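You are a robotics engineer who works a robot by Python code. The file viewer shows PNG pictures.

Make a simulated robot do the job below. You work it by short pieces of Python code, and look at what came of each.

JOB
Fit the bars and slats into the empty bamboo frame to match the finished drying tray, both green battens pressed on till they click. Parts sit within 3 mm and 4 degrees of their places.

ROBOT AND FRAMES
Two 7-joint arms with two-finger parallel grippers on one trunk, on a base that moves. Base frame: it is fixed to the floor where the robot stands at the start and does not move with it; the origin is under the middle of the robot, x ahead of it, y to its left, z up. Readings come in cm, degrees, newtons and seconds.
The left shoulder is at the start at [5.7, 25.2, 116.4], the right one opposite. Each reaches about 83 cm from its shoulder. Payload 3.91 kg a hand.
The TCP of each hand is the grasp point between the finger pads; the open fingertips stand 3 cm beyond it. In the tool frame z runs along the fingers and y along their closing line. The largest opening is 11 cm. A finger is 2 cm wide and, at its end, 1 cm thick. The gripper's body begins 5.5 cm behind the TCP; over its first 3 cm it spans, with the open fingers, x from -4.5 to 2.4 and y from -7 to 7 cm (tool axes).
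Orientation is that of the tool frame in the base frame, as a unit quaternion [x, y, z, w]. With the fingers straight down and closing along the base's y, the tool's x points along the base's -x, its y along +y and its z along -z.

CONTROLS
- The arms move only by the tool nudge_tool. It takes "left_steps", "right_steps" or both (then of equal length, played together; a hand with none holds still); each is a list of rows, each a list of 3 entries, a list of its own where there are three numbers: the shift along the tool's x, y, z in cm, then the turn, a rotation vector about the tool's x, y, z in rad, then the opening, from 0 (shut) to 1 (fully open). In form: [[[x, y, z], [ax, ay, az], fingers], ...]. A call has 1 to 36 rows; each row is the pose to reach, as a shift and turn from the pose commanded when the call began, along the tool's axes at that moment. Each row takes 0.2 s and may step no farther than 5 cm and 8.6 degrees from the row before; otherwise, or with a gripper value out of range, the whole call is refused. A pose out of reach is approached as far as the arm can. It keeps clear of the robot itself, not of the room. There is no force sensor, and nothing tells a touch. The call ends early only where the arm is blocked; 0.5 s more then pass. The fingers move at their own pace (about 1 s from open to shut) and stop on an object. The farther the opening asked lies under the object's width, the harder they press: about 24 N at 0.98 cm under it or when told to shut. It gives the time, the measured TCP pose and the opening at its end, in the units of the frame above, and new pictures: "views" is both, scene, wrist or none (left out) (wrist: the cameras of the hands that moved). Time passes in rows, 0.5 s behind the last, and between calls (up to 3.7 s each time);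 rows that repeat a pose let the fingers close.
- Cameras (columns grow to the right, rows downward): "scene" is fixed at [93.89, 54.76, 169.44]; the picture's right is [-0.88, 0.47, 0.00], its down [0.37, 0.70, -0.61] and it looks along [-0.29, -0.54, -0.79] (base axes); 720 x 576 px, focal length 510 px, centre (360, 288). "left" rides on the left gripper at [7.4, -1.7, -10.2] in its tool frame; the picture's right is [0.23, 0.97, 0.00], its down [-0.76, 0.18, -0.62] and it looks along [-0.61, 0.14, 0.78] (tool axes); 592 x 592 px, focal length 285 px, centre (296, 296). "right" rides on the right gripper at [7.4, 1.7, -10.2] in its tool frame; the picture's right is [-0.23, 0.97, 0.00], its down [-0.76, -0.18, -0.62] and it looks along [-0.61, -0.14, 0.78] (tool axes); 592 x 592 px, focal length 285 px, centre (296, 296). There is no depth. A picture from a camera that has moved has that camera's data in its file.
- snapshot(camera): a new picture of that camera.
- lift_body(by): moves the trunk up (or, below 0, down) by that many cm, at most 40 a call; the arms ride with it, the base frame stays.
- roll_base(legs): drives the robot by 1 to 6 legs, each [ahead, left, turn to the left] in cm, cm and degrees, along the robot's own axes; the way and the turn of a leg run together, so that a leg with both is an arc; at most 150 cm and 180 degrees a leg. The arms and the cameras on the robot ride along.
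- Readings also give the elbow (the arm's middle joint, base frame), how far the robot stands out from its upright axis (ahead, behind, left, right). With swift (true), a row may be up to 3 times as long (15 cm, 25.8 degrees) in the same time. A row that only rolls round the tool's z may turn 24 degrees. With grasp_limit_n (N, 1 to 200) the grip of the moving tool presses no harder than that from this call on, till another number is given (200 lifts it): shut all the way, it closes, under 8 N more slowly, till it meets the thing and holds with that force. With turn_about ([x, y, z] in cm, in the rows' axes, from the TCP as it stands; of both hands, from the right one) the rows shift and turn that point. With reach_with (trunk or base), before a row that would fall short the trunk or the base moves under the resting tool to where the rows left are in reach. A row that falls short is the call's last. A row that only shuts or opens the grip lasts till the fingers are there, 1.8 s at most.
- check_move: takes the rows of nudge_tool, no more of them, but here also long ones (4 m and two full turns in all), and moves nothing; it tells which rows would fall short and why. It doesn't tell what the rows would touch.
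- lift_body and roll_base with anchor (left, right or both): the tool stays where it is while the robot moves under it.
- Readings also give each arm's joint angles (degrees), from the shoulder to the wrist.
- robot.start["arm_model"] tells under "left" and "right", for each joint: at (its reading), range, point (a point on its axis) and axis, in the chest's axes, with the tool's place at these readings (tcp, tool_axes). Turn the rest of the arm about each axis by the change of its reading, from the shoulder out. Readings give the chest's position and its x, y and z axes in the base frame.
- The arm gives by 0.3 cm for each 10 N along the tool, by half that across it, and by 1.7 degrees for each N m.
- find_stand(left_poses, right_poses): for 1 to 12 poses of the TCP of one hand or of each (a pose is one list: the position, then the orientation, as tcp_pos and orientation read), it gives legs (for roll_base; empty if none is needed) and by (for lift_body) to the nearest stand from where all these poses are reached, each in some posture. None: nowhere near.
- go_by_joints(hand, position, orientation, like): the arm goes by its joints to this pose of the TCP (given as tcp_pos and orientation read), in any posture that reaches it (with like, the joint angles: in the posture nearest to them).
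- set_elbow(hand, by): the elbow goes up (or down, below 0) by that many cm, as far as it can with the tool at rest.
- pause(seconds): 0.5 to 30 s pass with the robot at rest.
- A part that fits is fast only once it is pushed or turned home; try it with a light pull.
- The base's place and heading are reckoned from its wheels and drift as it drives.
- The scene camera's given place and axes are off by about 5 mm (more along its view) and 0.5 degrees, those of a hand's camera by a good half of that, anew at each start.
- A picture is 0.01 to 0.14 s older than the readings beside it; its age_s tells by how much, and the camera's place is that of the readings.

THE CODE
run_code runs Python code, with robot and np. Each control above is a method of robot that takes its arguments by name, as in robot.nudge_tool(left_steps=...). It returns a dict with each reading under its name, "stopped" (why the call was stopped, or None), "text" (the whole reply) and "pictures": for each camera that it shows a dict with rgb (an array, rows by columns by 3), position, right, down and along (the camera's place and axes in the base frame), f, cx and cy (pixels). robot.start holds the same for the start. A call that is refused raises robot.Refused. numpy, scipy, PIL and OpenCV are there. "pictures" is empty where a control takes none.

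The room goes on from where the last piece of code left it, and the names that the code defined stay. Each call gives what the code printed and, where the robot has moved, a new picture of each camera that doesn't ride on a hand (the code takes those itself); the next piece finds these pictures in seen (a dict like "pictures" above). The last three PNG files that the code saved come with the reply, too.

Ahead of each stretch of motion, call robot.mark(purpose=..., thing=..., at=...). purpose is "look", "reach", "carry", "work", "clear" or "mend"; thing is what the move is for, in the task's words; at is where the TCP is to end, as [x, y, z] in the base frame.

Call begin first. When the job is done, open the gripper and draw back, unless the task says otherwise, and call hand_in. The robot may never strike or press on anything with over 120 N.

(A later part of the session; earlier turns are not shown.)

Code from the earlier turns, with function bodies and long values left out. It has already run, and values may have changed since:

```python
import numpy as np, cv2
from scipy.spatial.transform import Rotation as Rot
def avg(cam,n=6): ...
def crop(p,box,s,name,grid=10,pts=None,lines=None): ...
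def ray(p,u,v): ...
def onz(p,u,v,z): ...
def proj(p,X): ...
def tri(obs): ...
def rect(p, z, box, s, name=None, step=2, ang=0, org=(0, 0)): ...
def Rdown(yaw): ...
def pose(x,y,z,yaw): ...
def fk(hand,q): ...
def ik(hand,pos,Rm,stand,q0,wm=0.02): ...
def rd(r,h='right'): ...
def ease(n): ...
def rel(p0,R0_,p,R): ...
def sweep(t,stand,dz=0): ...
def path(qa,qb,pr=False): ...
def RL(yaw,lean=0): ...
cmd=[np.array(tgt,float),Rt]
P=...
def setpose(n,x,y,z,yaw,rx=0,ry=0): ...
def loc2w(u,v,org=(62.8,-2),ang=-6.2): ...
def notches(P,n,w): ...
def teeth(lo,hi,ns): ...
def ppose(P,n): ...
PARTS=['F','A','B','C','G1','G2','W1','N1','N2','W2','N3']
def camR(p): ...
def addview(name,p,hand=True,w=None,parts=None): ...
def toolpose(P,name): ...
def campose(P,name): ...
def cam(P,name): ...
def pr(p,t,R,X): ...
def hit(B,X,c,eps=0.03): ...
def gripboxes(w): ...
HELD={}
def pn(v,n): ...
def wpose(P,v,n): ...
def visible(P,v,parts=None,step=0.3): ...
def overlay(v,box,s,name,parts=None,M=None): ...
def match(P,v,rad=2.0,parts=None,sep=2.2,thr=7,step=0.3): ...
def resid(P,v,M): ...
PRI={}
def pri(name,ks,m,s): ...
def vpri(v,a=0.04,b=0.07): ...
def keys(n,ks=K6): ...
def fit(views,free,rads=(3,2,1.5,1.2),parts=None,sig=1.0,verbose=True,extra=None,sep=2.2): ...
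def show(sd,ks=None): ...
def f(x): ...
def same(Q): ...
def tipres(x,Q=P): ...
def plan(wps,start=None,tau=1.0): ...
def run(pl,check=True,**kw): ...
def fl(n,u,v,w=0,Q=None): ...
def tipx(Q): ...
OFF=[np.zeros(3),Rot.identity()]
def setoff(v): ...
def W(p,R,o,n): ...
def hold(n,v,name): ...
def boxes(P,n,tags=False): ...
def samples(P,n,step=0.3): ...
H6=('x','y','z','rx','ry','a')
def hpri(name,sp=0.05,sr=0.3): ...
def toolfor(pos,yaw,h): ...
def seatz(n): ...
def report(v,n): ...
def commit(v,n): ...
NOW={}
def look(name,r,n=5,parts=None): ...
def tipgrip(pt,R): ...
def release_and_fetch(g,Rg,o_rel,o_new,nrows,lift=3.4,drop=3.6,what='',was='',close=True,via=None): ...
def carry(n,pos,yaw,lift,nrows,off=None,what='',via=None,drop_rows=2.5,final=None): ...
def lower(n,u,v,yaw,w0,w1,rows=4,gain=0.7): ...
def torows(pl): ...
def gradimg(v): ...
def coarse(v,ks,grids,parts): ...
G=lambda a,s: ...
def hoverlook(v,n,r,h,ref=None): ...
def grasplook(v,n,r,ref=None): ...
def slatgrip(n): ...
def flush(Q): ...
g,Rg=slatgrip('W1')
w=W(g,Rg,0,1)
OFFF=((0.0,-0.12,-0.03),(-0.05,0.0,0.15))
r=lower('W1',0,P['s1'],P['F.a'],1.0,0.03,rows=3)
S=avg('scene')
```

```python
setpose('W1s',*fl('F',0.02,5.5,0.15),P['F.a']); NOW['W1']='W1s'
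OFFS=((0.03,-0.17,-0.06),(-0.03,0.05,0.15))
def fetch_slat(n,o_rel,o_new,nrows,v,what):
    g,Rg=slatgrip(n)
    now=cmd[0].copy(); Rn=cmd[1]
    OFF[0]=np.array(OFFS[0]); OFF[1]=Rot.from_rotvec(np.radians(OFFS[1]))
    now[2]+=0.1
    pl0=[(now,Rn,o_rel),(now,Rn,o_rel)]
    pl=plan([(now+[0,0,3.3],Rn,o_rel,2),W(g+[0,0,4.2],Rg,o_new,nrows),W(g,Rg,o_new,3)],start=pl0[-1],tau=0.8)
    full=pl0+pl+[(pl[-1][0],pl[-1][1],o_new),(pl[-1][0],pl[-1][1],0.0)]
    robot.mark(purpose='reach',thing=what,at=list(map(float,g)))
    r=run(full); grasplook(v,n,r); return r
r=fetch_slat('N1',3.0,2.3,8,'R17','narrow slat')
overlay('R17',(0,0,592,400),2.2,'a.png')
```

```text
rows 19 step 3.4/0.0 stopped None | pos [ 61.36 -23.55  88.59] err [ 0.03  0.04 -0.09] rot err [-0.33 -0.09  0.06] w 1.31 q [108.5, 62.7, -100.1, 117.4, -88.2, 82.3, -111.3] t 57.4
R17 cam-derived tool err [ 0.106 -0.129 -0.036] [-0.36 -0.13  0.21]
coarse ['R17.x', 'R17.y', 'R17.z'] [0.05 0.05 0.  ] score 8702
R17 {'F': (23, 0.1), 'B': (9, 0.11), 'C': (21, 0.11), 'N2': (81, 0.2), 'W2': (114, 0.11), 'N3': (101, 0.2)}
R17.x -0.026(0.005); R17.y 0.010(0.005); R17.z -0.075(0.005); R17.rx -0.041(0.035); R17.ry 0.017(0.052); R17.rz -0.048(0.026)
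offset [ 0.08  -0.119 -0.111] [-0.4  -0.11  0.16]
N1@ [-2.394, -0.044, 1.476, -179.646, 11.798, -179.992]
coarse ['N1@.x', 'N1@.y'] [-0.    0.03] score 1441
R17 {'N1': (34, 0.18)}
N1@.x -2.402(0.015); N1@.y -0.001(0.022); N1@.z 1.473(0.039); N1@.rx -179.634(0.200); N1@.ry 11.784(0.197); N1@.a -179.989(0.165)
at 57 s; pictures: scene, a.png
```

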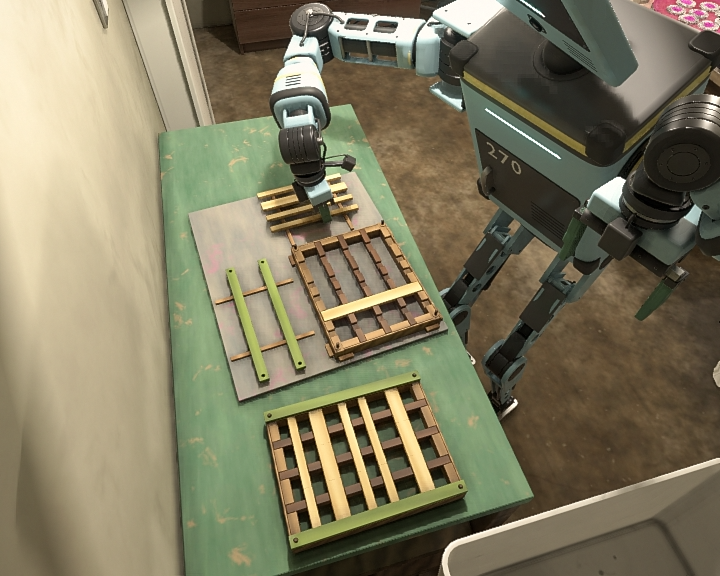

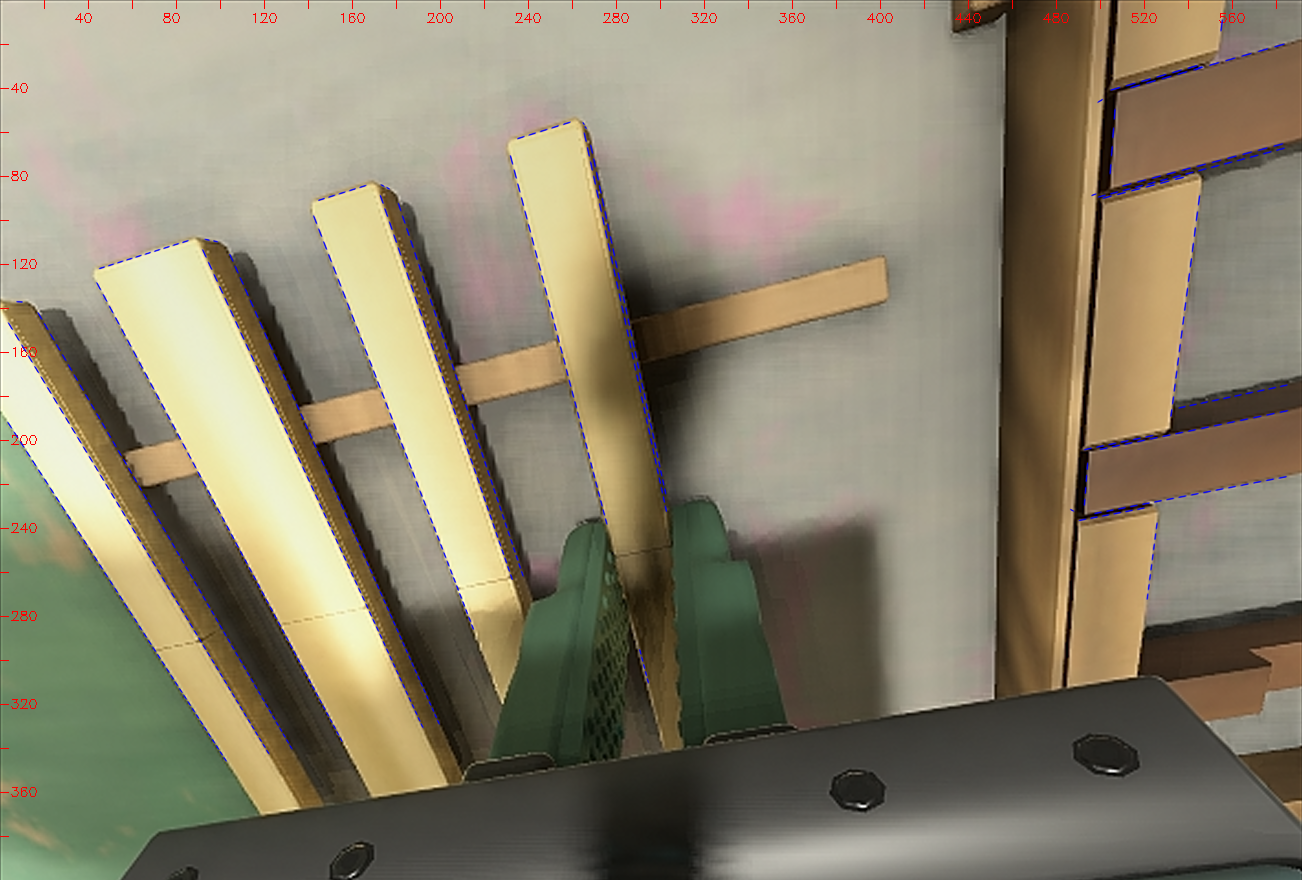

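```python
def square(n):
    h=n+'@'; P[h+'.rx']=180.0*np.sign(P[h+'.rx']); PRI[h+'.rx']=(P[h+'.rx'],0.2)
square('N1')
r=carry('N1',fl('F',0,P['s0'],1.35),P['F.a'],5.0,9,off=OFFF,what='narrow slat to its notches',final=1.2)
hoverlook('R18','N1',r,'N1@'); print('target v',P['s0'])
overlay('R18',(0,0,592,400),2.2,'a.png')
```

```text
rows 17 step 3.3/0.0 stopped None | pos [62.01  8.34 91.  ] err [0.13 0.11 0.02] rot err [-0.11 -0.17 -0.02] w 1.31 q [109.3, 10.1, -96.1, 87.8, -82.5, 82.5, -88.7] t 61.3
R18 cam-derived tool err [ 0.19  -0.006  0.064] [-0.04 -0.04  0.12]
coarse ['R18.x', 'R18.y', 'R18.z'] [-0.   0.1  0. ] score 12208
R18 {'F': (128, 0.08), 'B': (120, 0.13), 'C': (140, 0.11), 'W1': (78, 0.18)}
R18.x -0.176(0.006); R18.y 0.006(0.005); R18.z -0.094(0.013); R18.rx -0.047(0.043); R18.ry -0.042(0.058); R18.rz 0.019(0.021)
offset [ 0.014 -0.    -0.03 ] [-0.09 -0.09  0.14]
R18 {'N1': (31, 0.18)}
N1@.x -2.407(0.015); N1@.y -0.046(0.018); N1@.z 1.475(0.039); N1@.rx -180.003(0.200); N1@.ry 11.800(0.198); N1@.a -179.934(0.137)
N1 in frame: u,v,w [0.009 9.777 1.35 ] rx,ry,yaw [-0.05 -0.11 -0.07]
target v 9.702336605649059
at 61 s; pictures: scene, a.png
```

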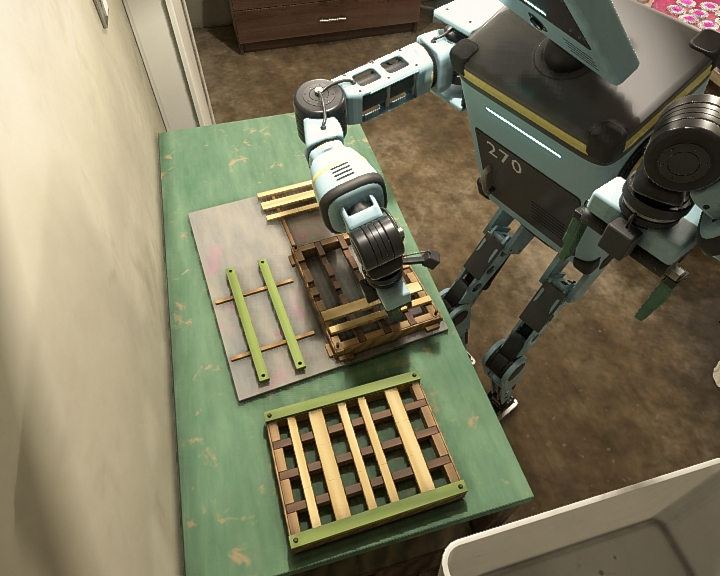

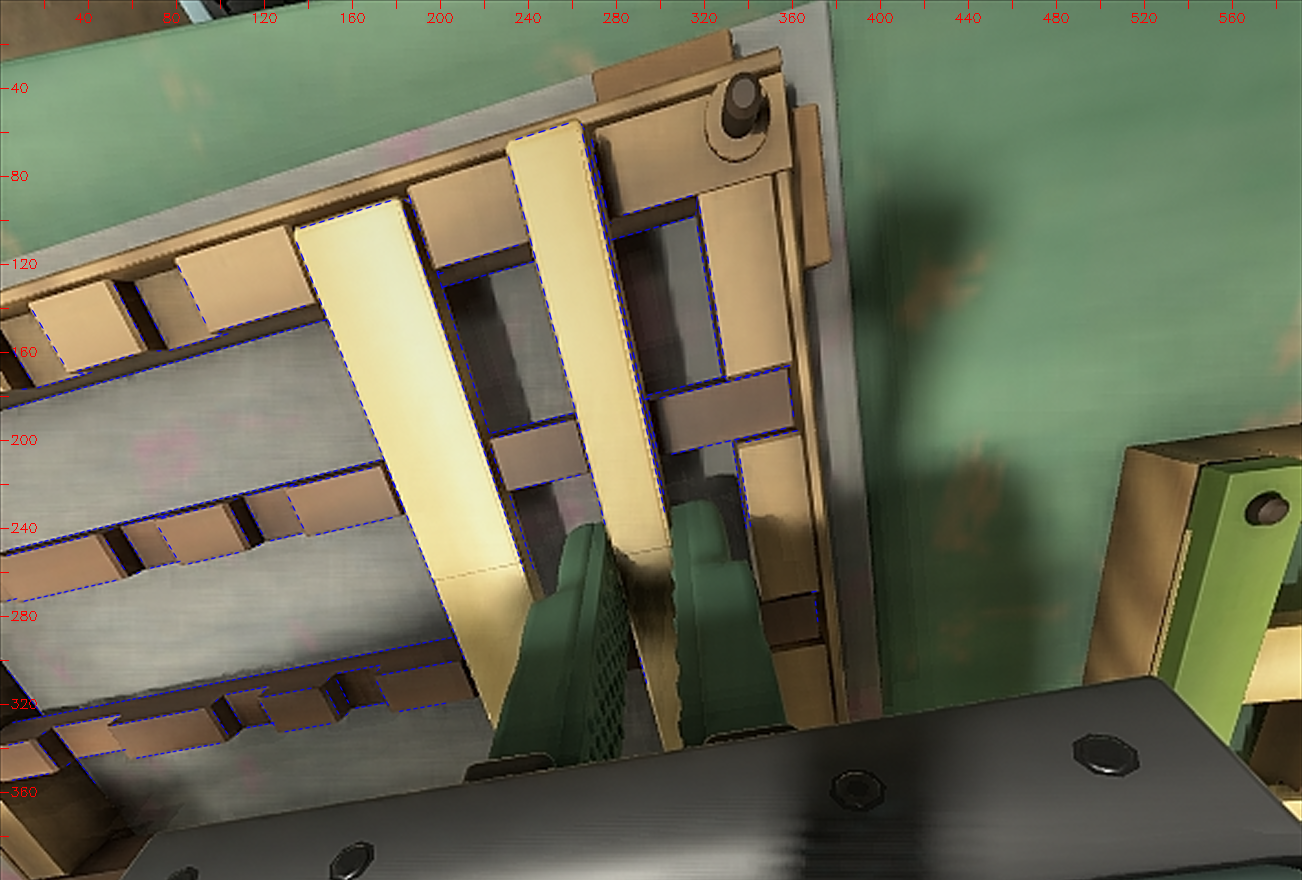

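```python
def seatlook(v,n,r):
    look(v,r); HELD[(v,n)]=n+'@'; ref=[m for m in PARTS if m!=n]
    t,_=toolpose(P,v); d=cmd[0]+OFF[0]-t
    for k,x in zip('xyz',d): P[v+'.'+k]=float(x)
    coarse(v,keys(v,'xyz'),(G(.2,.05),G(.2,.05),G(.3,.1)),ref); vpri(v,0.12,0.08)
    sd=fit([v],keys(v),rads=(2,1.5,1.2),parts=ref,sig=0.7); setoff(v); return report(v,n)
P['N1@.y']=-0.03
r=lower('N1',0,P['s0'],P['F.a'],1.0,0.06,rows=3)
seatlook('R19','N1',r)
overlay('R19',(100,0,492,360),2.5,'a.png')
S=avg('scene'); crop(S,(280,200,460,380),5,'b.png')
```

```text
rows 6 step 0.3/0.1 stopped None | pos [61.73  8.16 89.8 ] err [-0.14  0.02  0.1 ] rot err [-0.15 -0.24 -0.06] w 1.31 q [108.2, 10.1, -96.7, 87.6, -83.5, 81.7, -88.8] t 62.7
R19 cam-derived tool err [-0.01   0.063  0.233] [-0.11 -0.23  0.1 ]
coarse ['R19.x', 'R19.y', 'R19.z'] [-0.1 -0.   0.1] score 10817
R19 {'F': (119, 0.1), 'B': (119, 0.12), 'C': (113, 0.12), 'W1': (75, 0.16)}
offset [-0.077  0.005  0.085] [-0.11 -0.23  0.07]
N1 in frame: u,v,w [-0.087  9.696  0.18 ] rx,ry,yaw [-0.01 -0.17 -0.09]
at 63 s; pictures: scene, a.png, b.png
```

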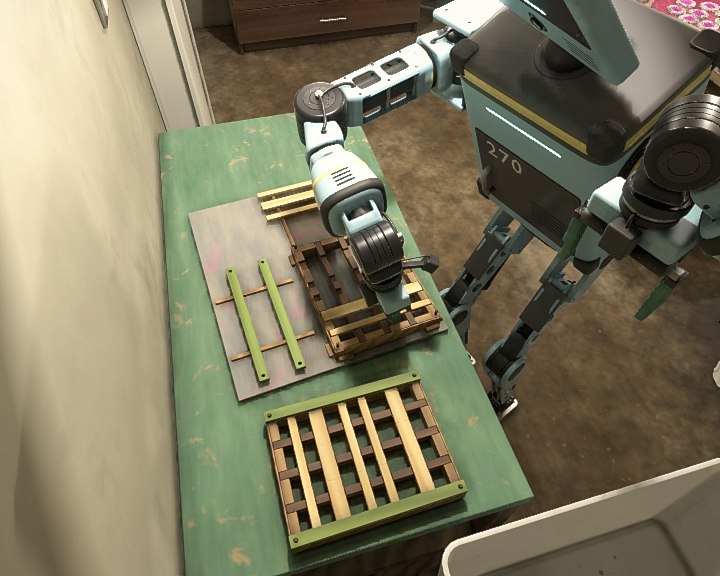

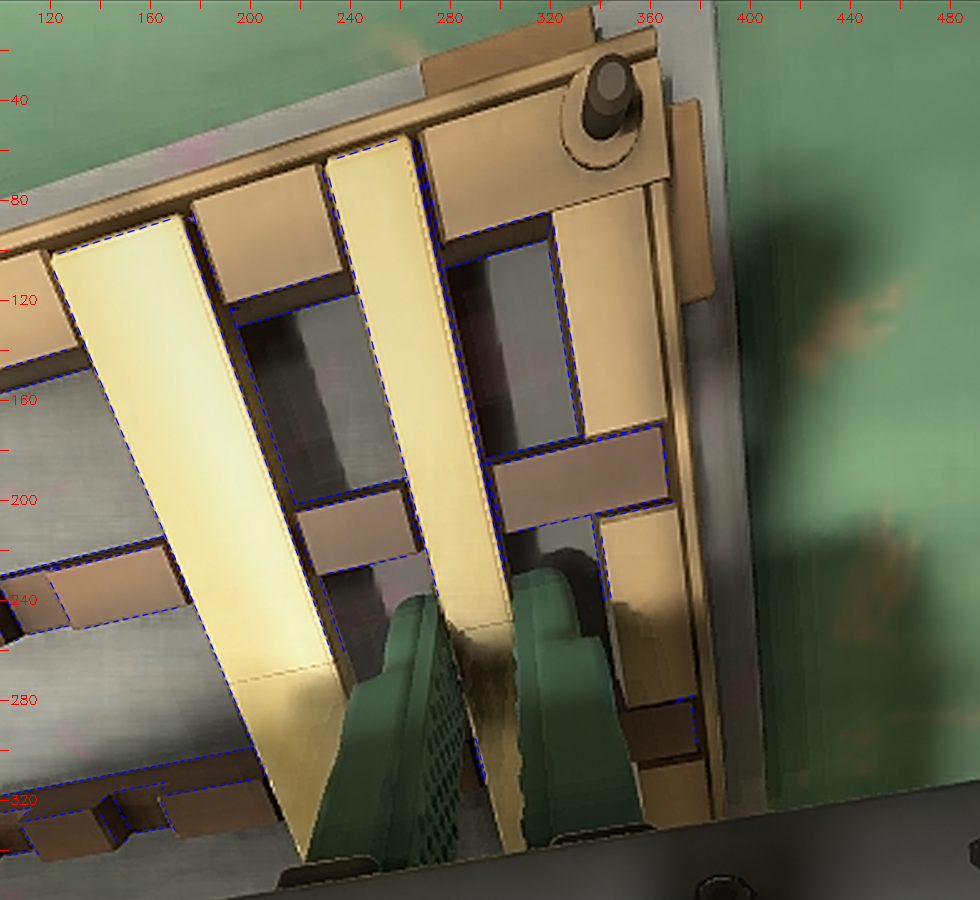

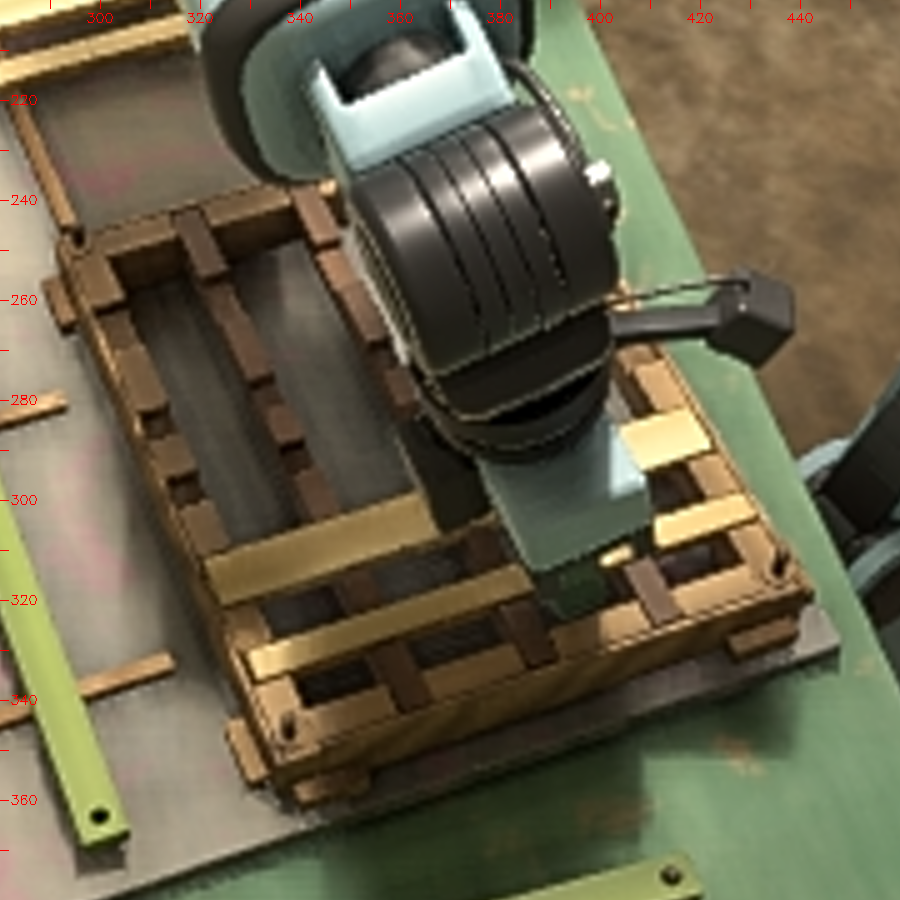

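```python
setpose('N1s',*fl('F',-0.085,9.70,0.16),P['F.a']); NOW['N1']='N1s'
r=fetch_slat('N2',1.95,2.3,10,'R20','second narrow slat')
overlay('R20',(0,0,592,400),2.0,'a.png')
```

```text
rows 21 step 3.5/0.0 stopped None | pos [ 60.92 -27.19  88.72] err [-0.02  0.08  0.05] rot err [ 0.12 -0.11 -0.03] w 1.31 q [108.3, 68.7, -100.0, 118.1, -88.4, 82.5, -116.8] t 67.4
R20 cam-derived tool err [-0.002 -0.04   0.068] [ 0.07 -0.21  0.14]
coarse ['R20.x', 'R20.y', 'R20.z'] [-0.    0.05  0.1 ] score 4779
R20 {'F': (1, 0.22), 'W2': (88, 0.19), 'N3': (111, 0.09)}
R20.x 0.039(0.011); R20.y -0.067(0.012); R20.z -0.044(0.024); R20.rx -0.001(0.072); R20.ry 0.024(0.069); R20.rz 0.008(0.051)
offset [ 0.037 -0.108  0.024] [ 0.07 -0.18  0.15]
N2@ [-2.465, -0.067, 1.6, 179.876, 11.779, 179.999]
coarse ['N2@.x', 'N2@.y'] [0.03 0.03] score 1364
R20 {'N2': (35, 0.22)}
N2@.x -2.438(0.015); N2@.y -0.033(0.021); N2@.z 1.599(0.039); N2@.rx 179.890(0.199); N2@.ry 11.774(0.197); N2@.a 180.188(0.154)
at 67 s; pictures: scene, a.png
```

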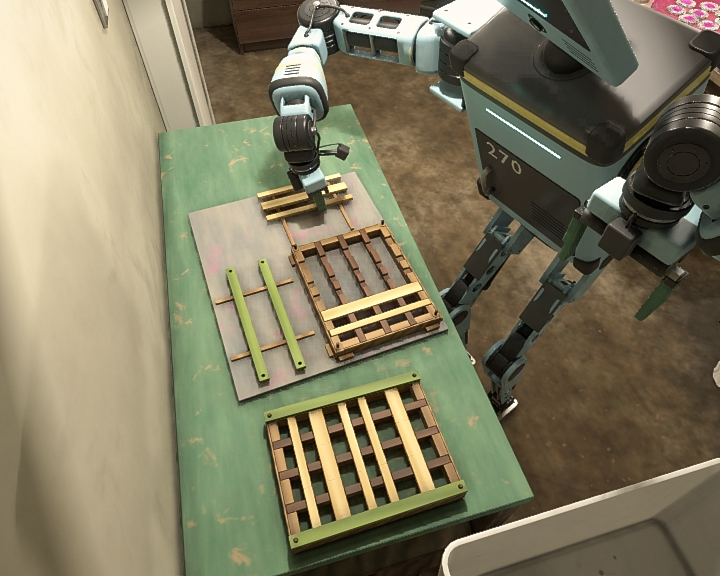

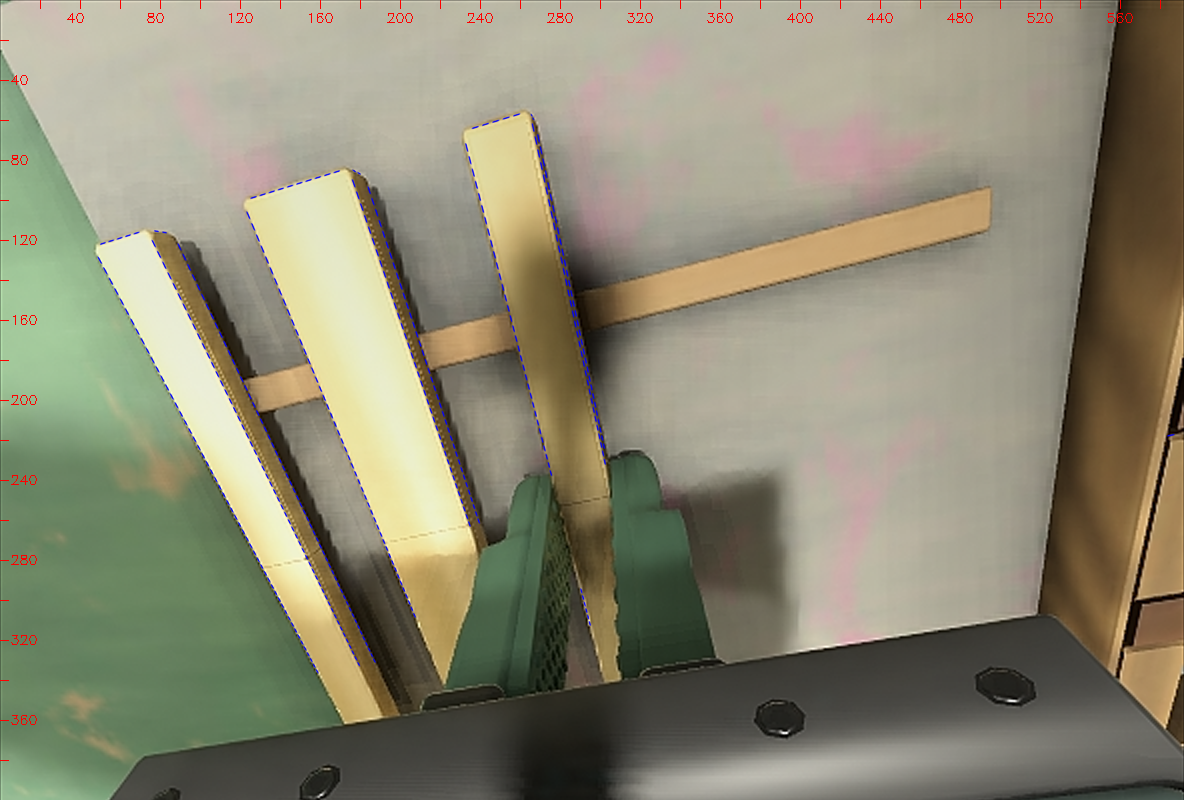

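```python
square('N2')
OFFF=((-0.02,-0.09,-0.02),(-0.05,0.0,0.15))
r=carry('N2',fl('F',0,P['s2'],1.35),P['F.a'],5.0,8,off=OFFF,what='second narrow slat to its notches',final=1.2)
hoverlook('R21','N2',r,'N2@'); print('target v',P['s2'])
overlay('R21',(0,0,592,400),2.0,'a.png')
```

```text
rows 16 step 3.1/0.0 stopped None | pos [61.09 -0.57 91.01] err [ 0.12  0.06 -0.09] rot err [-0.02  0.18 -0.2 ] w 1.31 q [109.2, 25.5, -96.6, 103.4, -84.0, 82.0, -88.5] t 71.1
R21 cam-derived tool err [ 0.046  0.065 -0.058] [-0.01  0.07 -0.15]
coarse ['R21.x', 'R21.y', 'R21.z'] [ 0.1 -0.   0. ] score 18193
R21 {'F': (248, 0.08), 'B': (141, 0.14), 'C': (100, 0.17), 'W1': (49, 0.27), 'N1': (99, 0.24)}
R21.x 0.034(0.005); R21.y -0.172(0.006); R21.z 0.005(0.006); R21.rx 0.044(0.033); R21.ry -0.027(0.049); R21.rz 0.043(0.014)
offset [ 0.081 -0.107 -0.053] [ 0.04  0.05 -0.1 ]
R21 {'N2': (34, 0.2)}
N2@.x -2.443(0.015); N2@.y -0.021(0.021); N2@.z 1.599(0.039); N2@.rx 180.005(0.200); N2@.ry 11.765(0.197); N2@.a 179.964(0.150)
N2 in frame: u,v,w [0.104 0.794 1.313] rx,ry,yaw [ 0.13  0.07 -0.03]
target v 0.7945684454387394
at 71 s; pictures: scene, a.png
```

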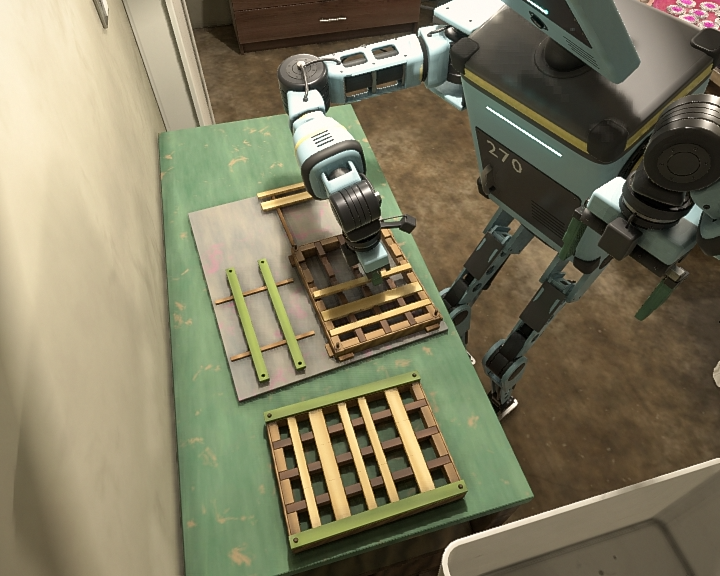

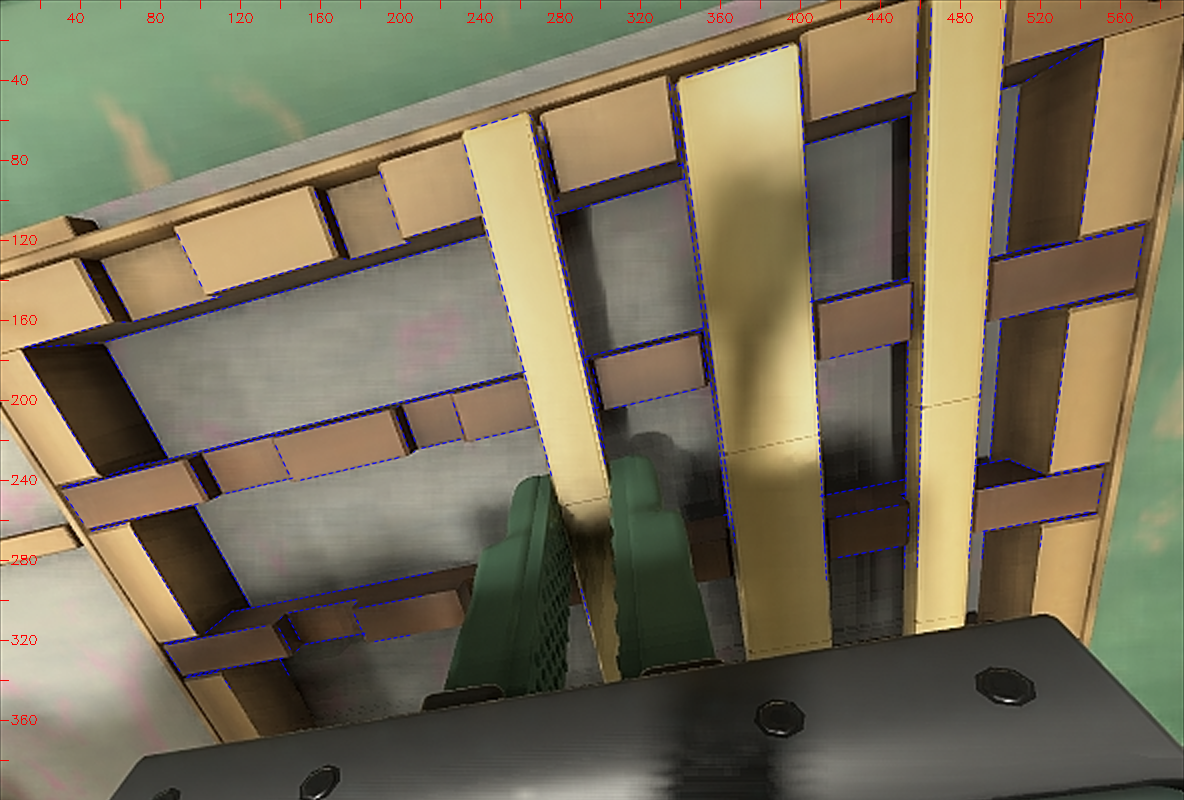

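```python
r=lower('N2',0.03,P['s2'],P['F.a'],1.0,0.06,rows=3)
l,e=seatlook('R22','N2',r)
overlay('R22',(100,0,492,360),2.5,'a.png')
S=avg('scene'); crop(S,(280,200,460,380),5,'b.png')
```

```text
rows 6 step 0.3/0.1 stopped None | pos [60.98 -0.67 89.92] err [ 0.08 -0.05  0.07] rot err [ 0.19  0.1  -0.24] w 1.31 q [108.1, 25.4, -97.3, 103.1, -85.3, 81.1, -88.6] t 72.5
R22 cam-derived tool err [ 0.19  -0.111  0.135] [ 0.17 -0.01 -0.07]
coarse ['R22.x', 'R22.y', 'R22.z'] [-0.  -0.   0.1] score 16696
R22 {'F': (239, 0.09), 'B': (152, 0.13), 'C': (89, 0.23), 'W1': (79, 0.29), 'N1': (91, 0.28)}
offset [ 0.078 -0.099  0.019] [ 0.21  0.01 -0.14]
N2 in frame: u,v,w [0.028 0.806 0.133] rx,ry,yaw [ 0.21 -0.   -0.05]
at 73 s; pictures: scene, a.png, b.png
```

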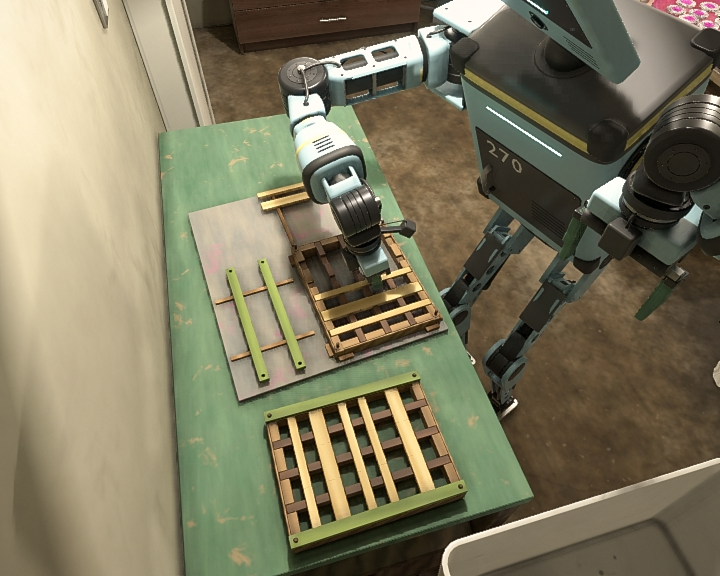

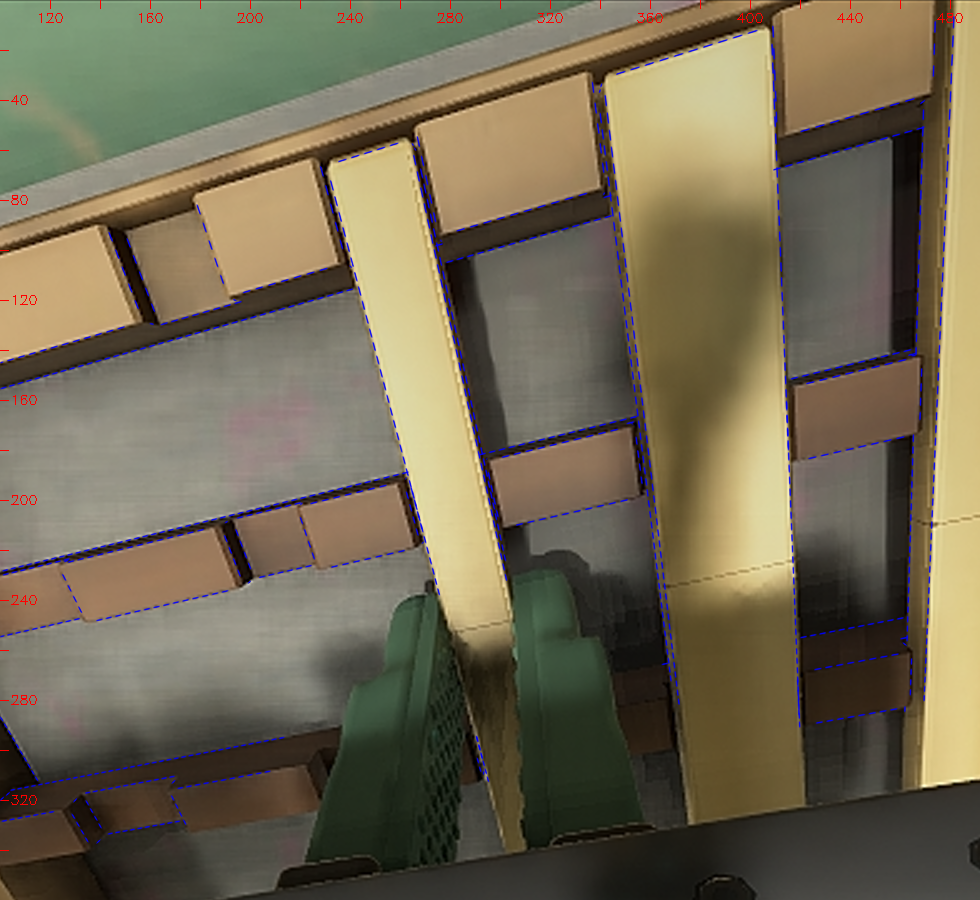

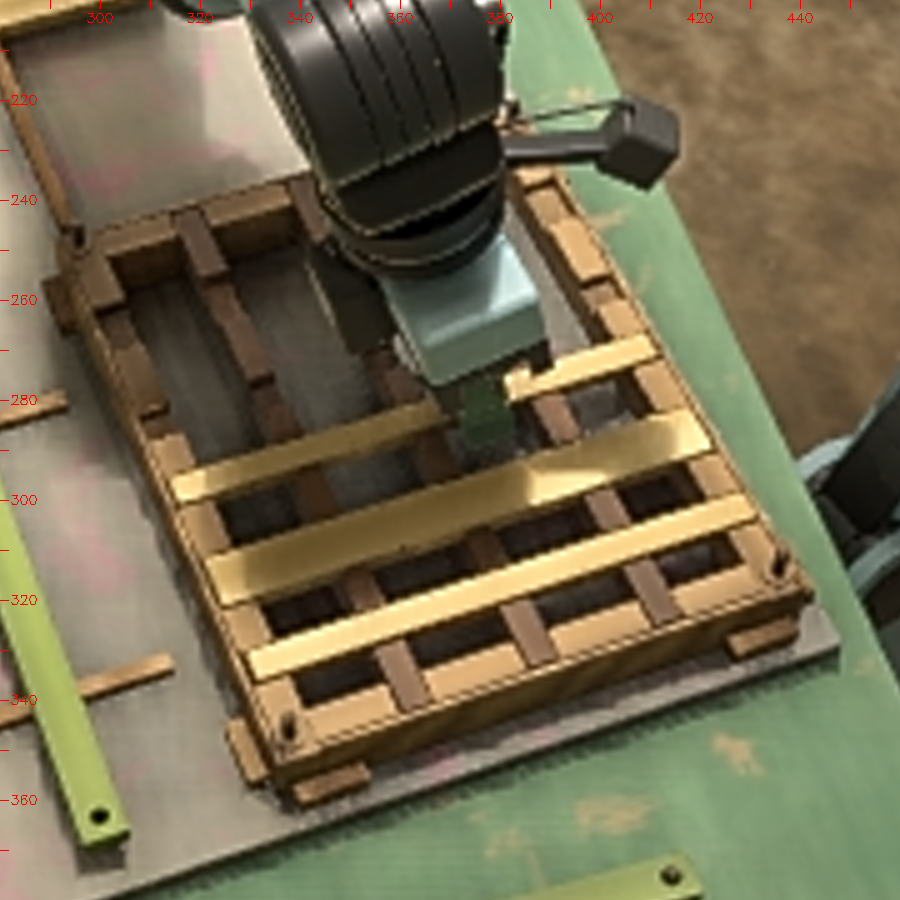

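```python
setpose('N2s',*fl('F',0.03,0.80,0.15),P['F.a']); NOW['N2']='N2s'
OFFS=((0.05,-0.12,-0.03),(-0.05,-0.1,0.15))
r=fetch_slat('N3',2.0,2.3,10,'R23','last narrow slat')
overlay('R23',(0,0,592,400),2.0,'a.png')
```

```text
rows 21 step 3.4/0.0 stopped None | pos [ 60.15 -35.43  88.54] err [ 0.09 -0.04 -0.11] rot err [ 0.1  -0.04 -0.24] w 1.31 q [107.1, 79.8, -99.6, 115.7, -88.6, 83.5, -130.0] t 77.1
R23 cam-derived tool err [0.14  0.047 0.024] [ 0.04 -0.03 -0.14]
coarse ['R23.x', 'R23.y', 'R23.z'] [ 0.15 -0.1   0.1 ] score 2175
R23 {'W2': (45, 0.15)}
R23.x 0.030(0.024); R23.y -0.218(0.026); R23.z -0.087(0.088); R23.rx -0.007(0.080); R23.ry -0.007(0.079); R23.rz 0.017(0.061)
offset [ 0.17  -0.17  -0.063] [ 0.03 -0.04 -0.12]
N3@ [-2.327, 0.045, 1.499, 179.866, 12.071, 179.721]
coarse ['N3@.x', 'N3@.y'] [-0.  0.] score 1763
R23 {'N3': (33, 0.21)}
N3@.x -2.315(0.018); N3@.y -0.043(0.017); N3@.z 1.495(0.039); N3@.rx 179.863(0.200); N3@.ry 12.074(0.197); N3@.a 179.999(0.124)
at 77 s; pictures: scene, a.png
```

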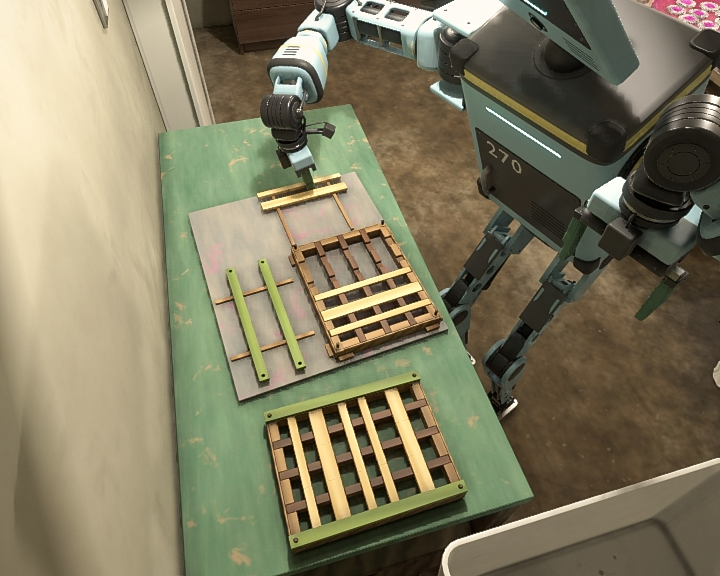

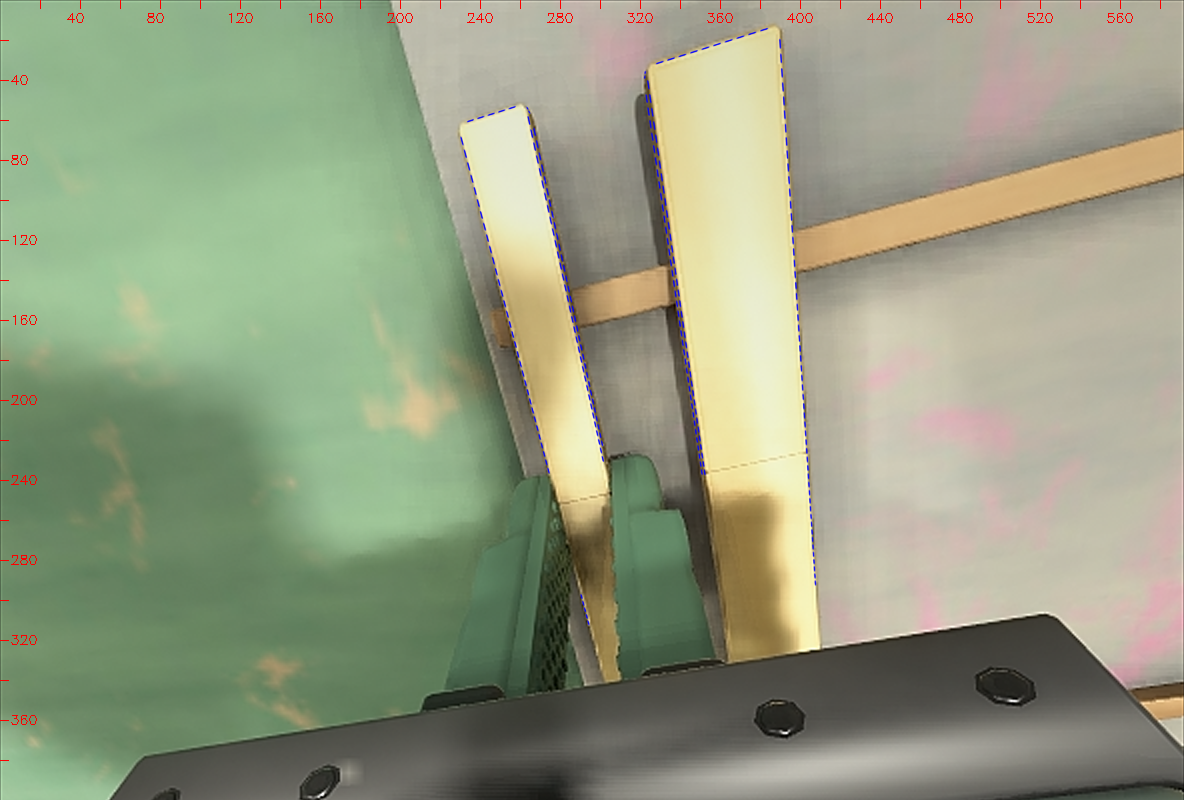

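```python
square('N3')
OFFF=((0.04,-0.1,-0.04),(0,0.0,0.0))
r=carry('N3',fl('F',0,P['s3'],1.35),P['F.a'],5.0,9,off=OFFF,what='last narrow slat to its notches',final=1.2)
hoverlook('R24','N3',r,'N3@'); print('target v',P['s3'])
overlay('R24',(0,0,592,400),2.0,'a.png')
```

```text
rows 17 step 3.3/0.0 stopped None | pos [60.58 -4.37 90.92] err [-0.07 -0.16 -0.09] rot err [ 0.15  0.1  -0.29] w 1.31 q [110.3, 31.8, -97.4, 108.4, -83.7, 81.8, -89.8] t 80.8
R24 cam-derived tool err [ 0.206 -0.061 -0.103] [ 0.04  0.04 -0.14]
coarse ['R24.x', 'R24.y', 'R24.z'] [ 0.1  -0.05  0.  ] score 16327
R24 {'F': (163, 0.08), 'B': (72, 0.2), 'C': (83, 0.18), 'W1': (97, 0.32), 'N1': (80, 0.12), 'N2': (35, 0.5)}
R24.x -0.051(0.005); R24.y -0.090(0.006); R24.z 0.003(0.005); R24.rx 0.082(0.037); R24.ry 0.021(0.049); R24.rz -0.000(0.017)
offset [ 0.156 -0.151 -0.101] [ 0.12  0.06 -0.14]
R24 {'N3': (33, 0.28)}
N3@.x -2.332(0.016); N3@.y -0.008(0.021); N3@.z 1.496(0.039); N3@.rx 179.998(0.200); N3@.ry 12.064(0.197); N3@.a 179.730(0.152)
N3 in frame: u,v,w [ 0.135 -2.824  1.282] rx,ry,yaw [0.17 0.08 0.12]
target v -2.8195775844758475
at 81 s; pictures: scene, a.png
```

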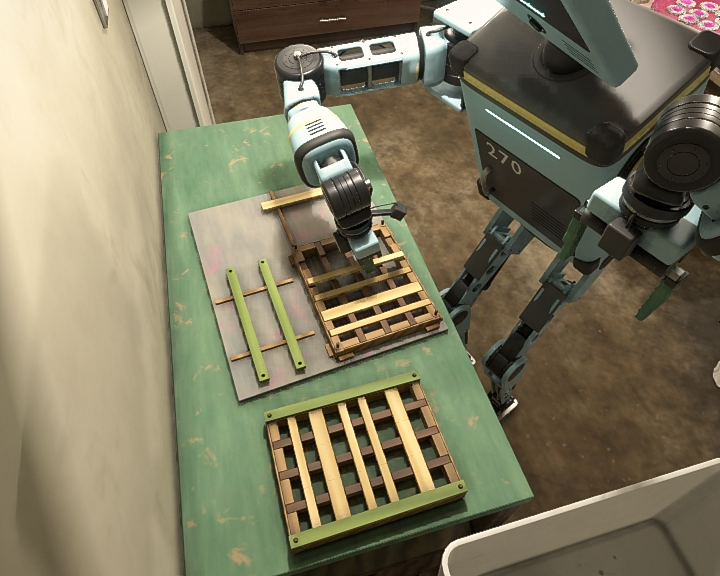

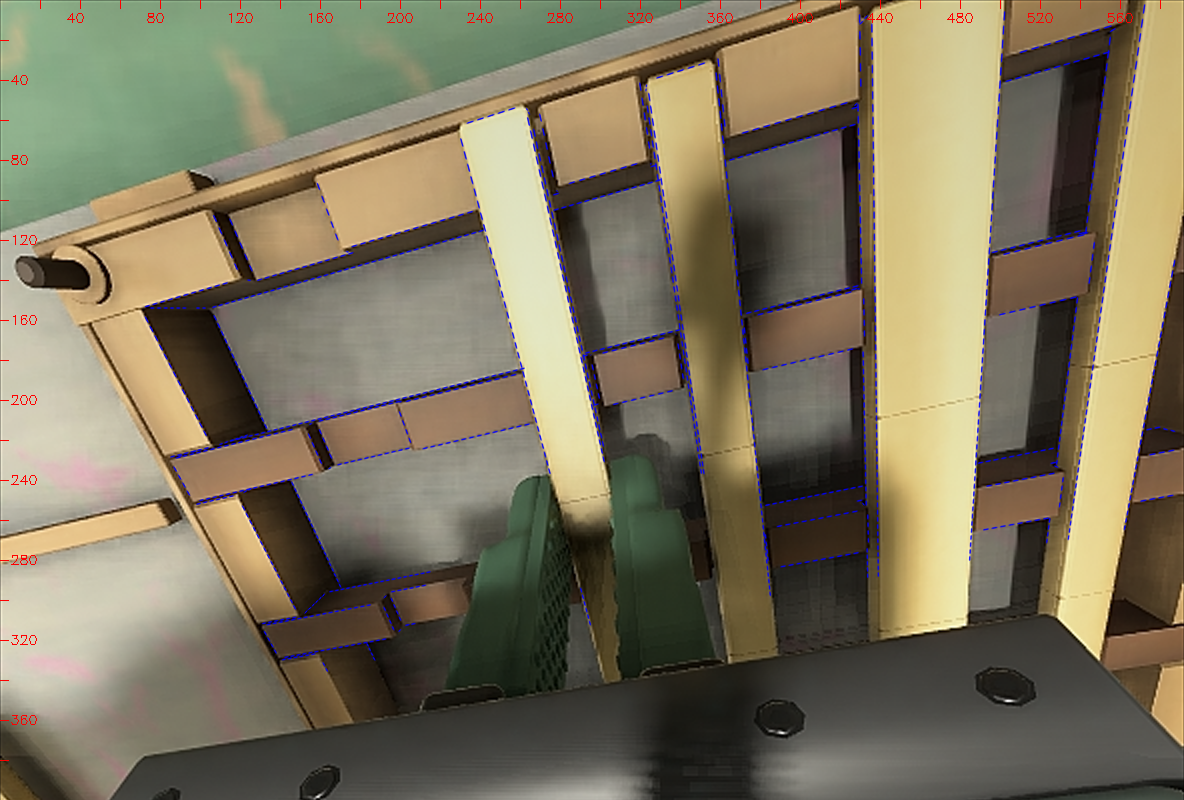

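```python
P['N3@.a']=179.92; P['N3@.y']=-0.03
r=lower('N3',0.03,P['s3'],P['F.a'],1.0,0.06,rows=3)
l,e=seatlook('R25','N3',r)
overlay('R25',(100,0,492,360),2.5,'a.png')
S=avg('scene'); crop(S,(280,200,460,380),5,'b.png')
```

```text
rows 6 step 0.3/0.1 stopped None | pos [60.45 -4.32 89.78] err [-0.1  -0.15 -0.  ] rot err [ 0.04  0.05 -0.08] w 1.31 q [109.3, 31.3, -98.1, 108.3, -85.2, 81.1, -89.5] t 82.3
R25 cam-derived tool err [-0.04  -0.008  0.105] [ 0.06 -0.05  0.14]
coarse ['R25.x', 'R25.y', 'R25.z'] [-0.15  0.05  0.1 ] score 14177
R25 {'F': (159, 0.08), 'B': (126, 0.12), 'C': (64, 0.25), 'W1': (90, 0.31), 'N1': (52, 0.16), 'N2': (33, 0.61)}
offset [ 0.009 -0.123 -0.03 ] [ 0.15 -0.06 -0.08]
N3 in frame: u,v,w [-0.115 -2.804  0.134] rx,ry,yaw [ 0.08 -0.09  0.04]
at 82 s; pictures: scene, a.png, b.png
```

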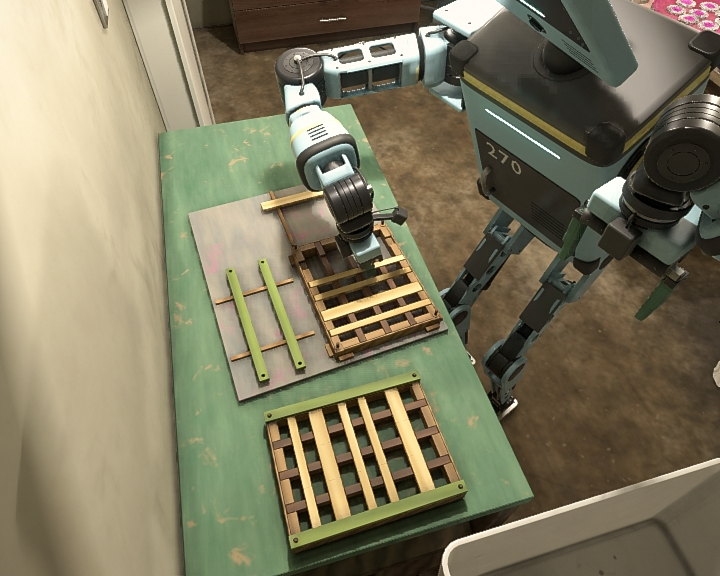

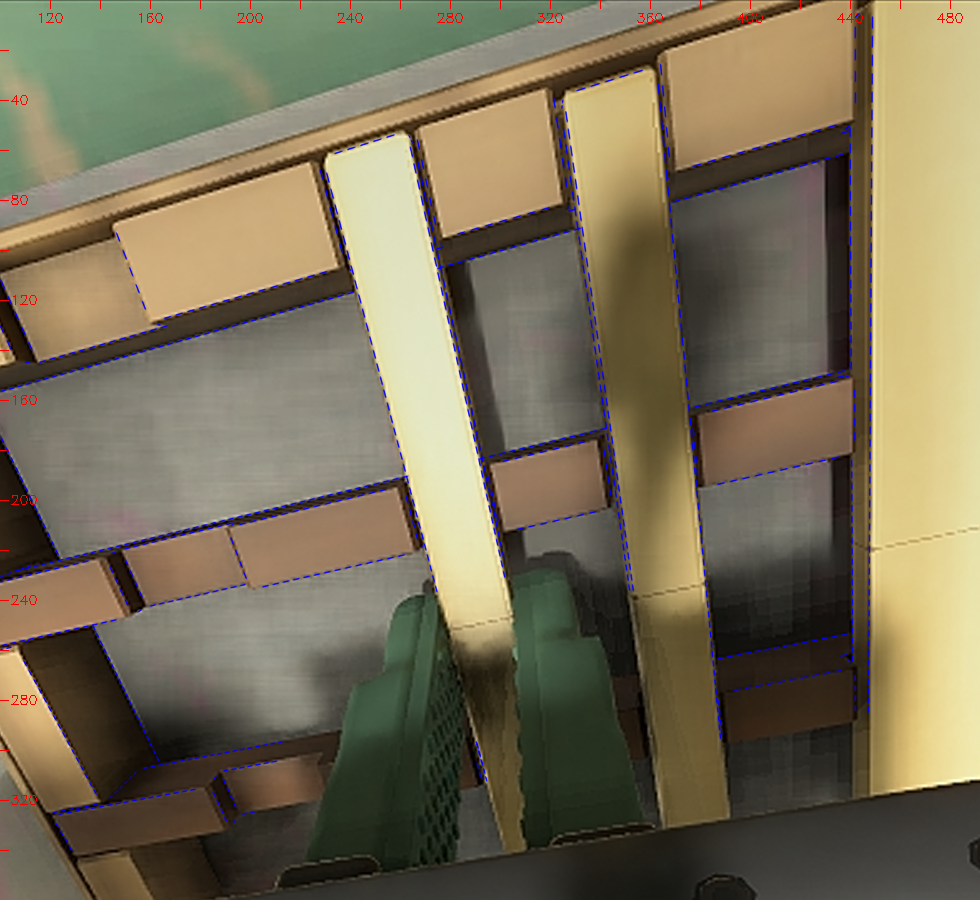

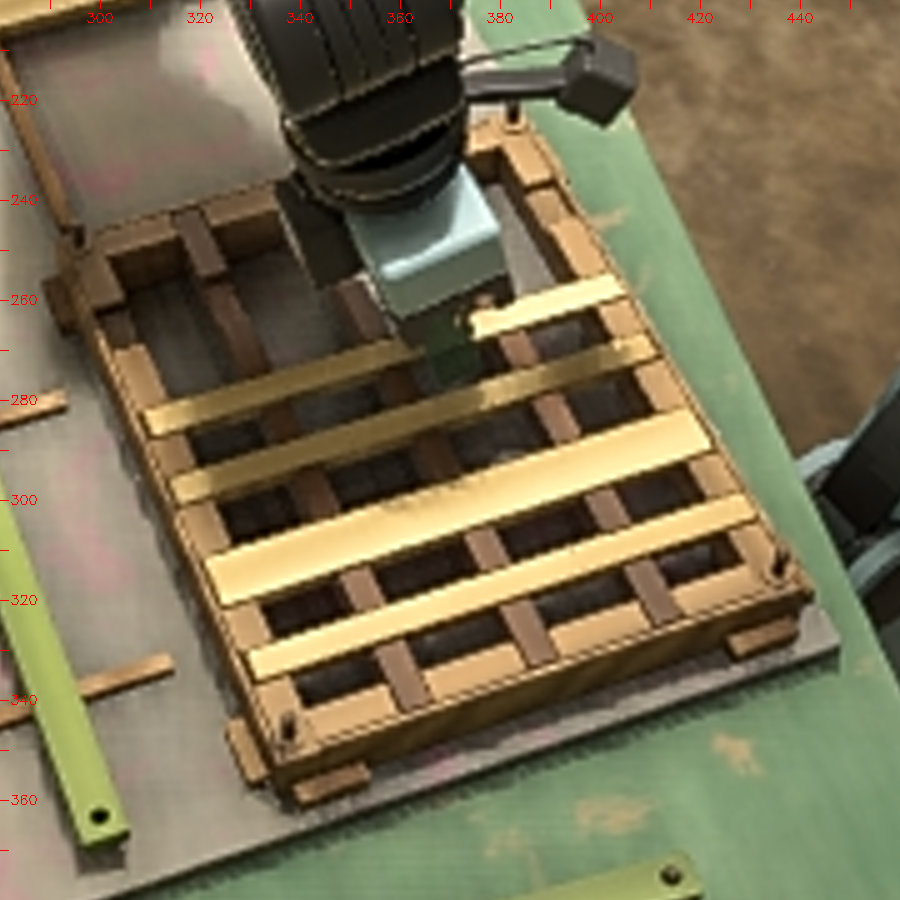

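```python
setpose('N3s',*fl('F',-0.115,-2.81,0.15),P['F.a']); NOW['N3']='N3s'
_grasplook=grasplook
def grasplook(v,n,r,ref=None):
    look(v,r); t,_=toolpose(P,v); d=cmd[0]+OFF[0]-t
    for k,x in zip('xyz',d): P[v+'.'+k]=float(x)
    h=n+'@'; hold(n,v,h); P[h+'.y']=-0.03; P[h+'.a']=180.0; square(n); hpri(h,0.05,0.2); PRI[h+'.a']=(180,0.1); PRI[h+'.y']=(-0.03,0.02)
    coarse(v,[h+'.x'],(G(.3,.02),),[n])
    sd=fit([v],keys(h,H6),rads=(2,1.2),parts=[n],sig=0.7); show(sd)
OFFS=((0.1,-0.15,-0.04),(0,-0.1,0.05))
r=fetch_slat('W2',2.0,3.4,8,'R26','last wide slat')
grasplook=_grasplook
overlay('R26',(0,0,592,400),2.0,'a.png')
```

```text
rows 19 step 3.3/0.0 stopped None | pos [ 60.45 -31.37  88.58] err [ 0.02  0.01 -0.07] rot err [ 0.05 -0.14 -0.14] w 2.31 q [108.4, 74.7, -100.4, 117.7, -88.7, 83.0, -123.1] t 86.6
R26 cam-derived tool err [ 0.033  0.076 -0.042] [-0.01 -0.3   0.06]
W2@ [-2.449, -0.001, 1.517, 179.988, 11.798, -179.991]
coarse ['W2@.x'] [-0.02] score 1696
R26 {'W2': (37, 0.34)}
W2@.x -2.460(0.012); W2@.y -0.033(0.012); W2@.z 1.523(0.043); W2@.rx 179.987(0.199); W2@.ry 11.842(0.192); W2@.a 180.020(0.080)
at 87 s; pictures: scene, a.png
```

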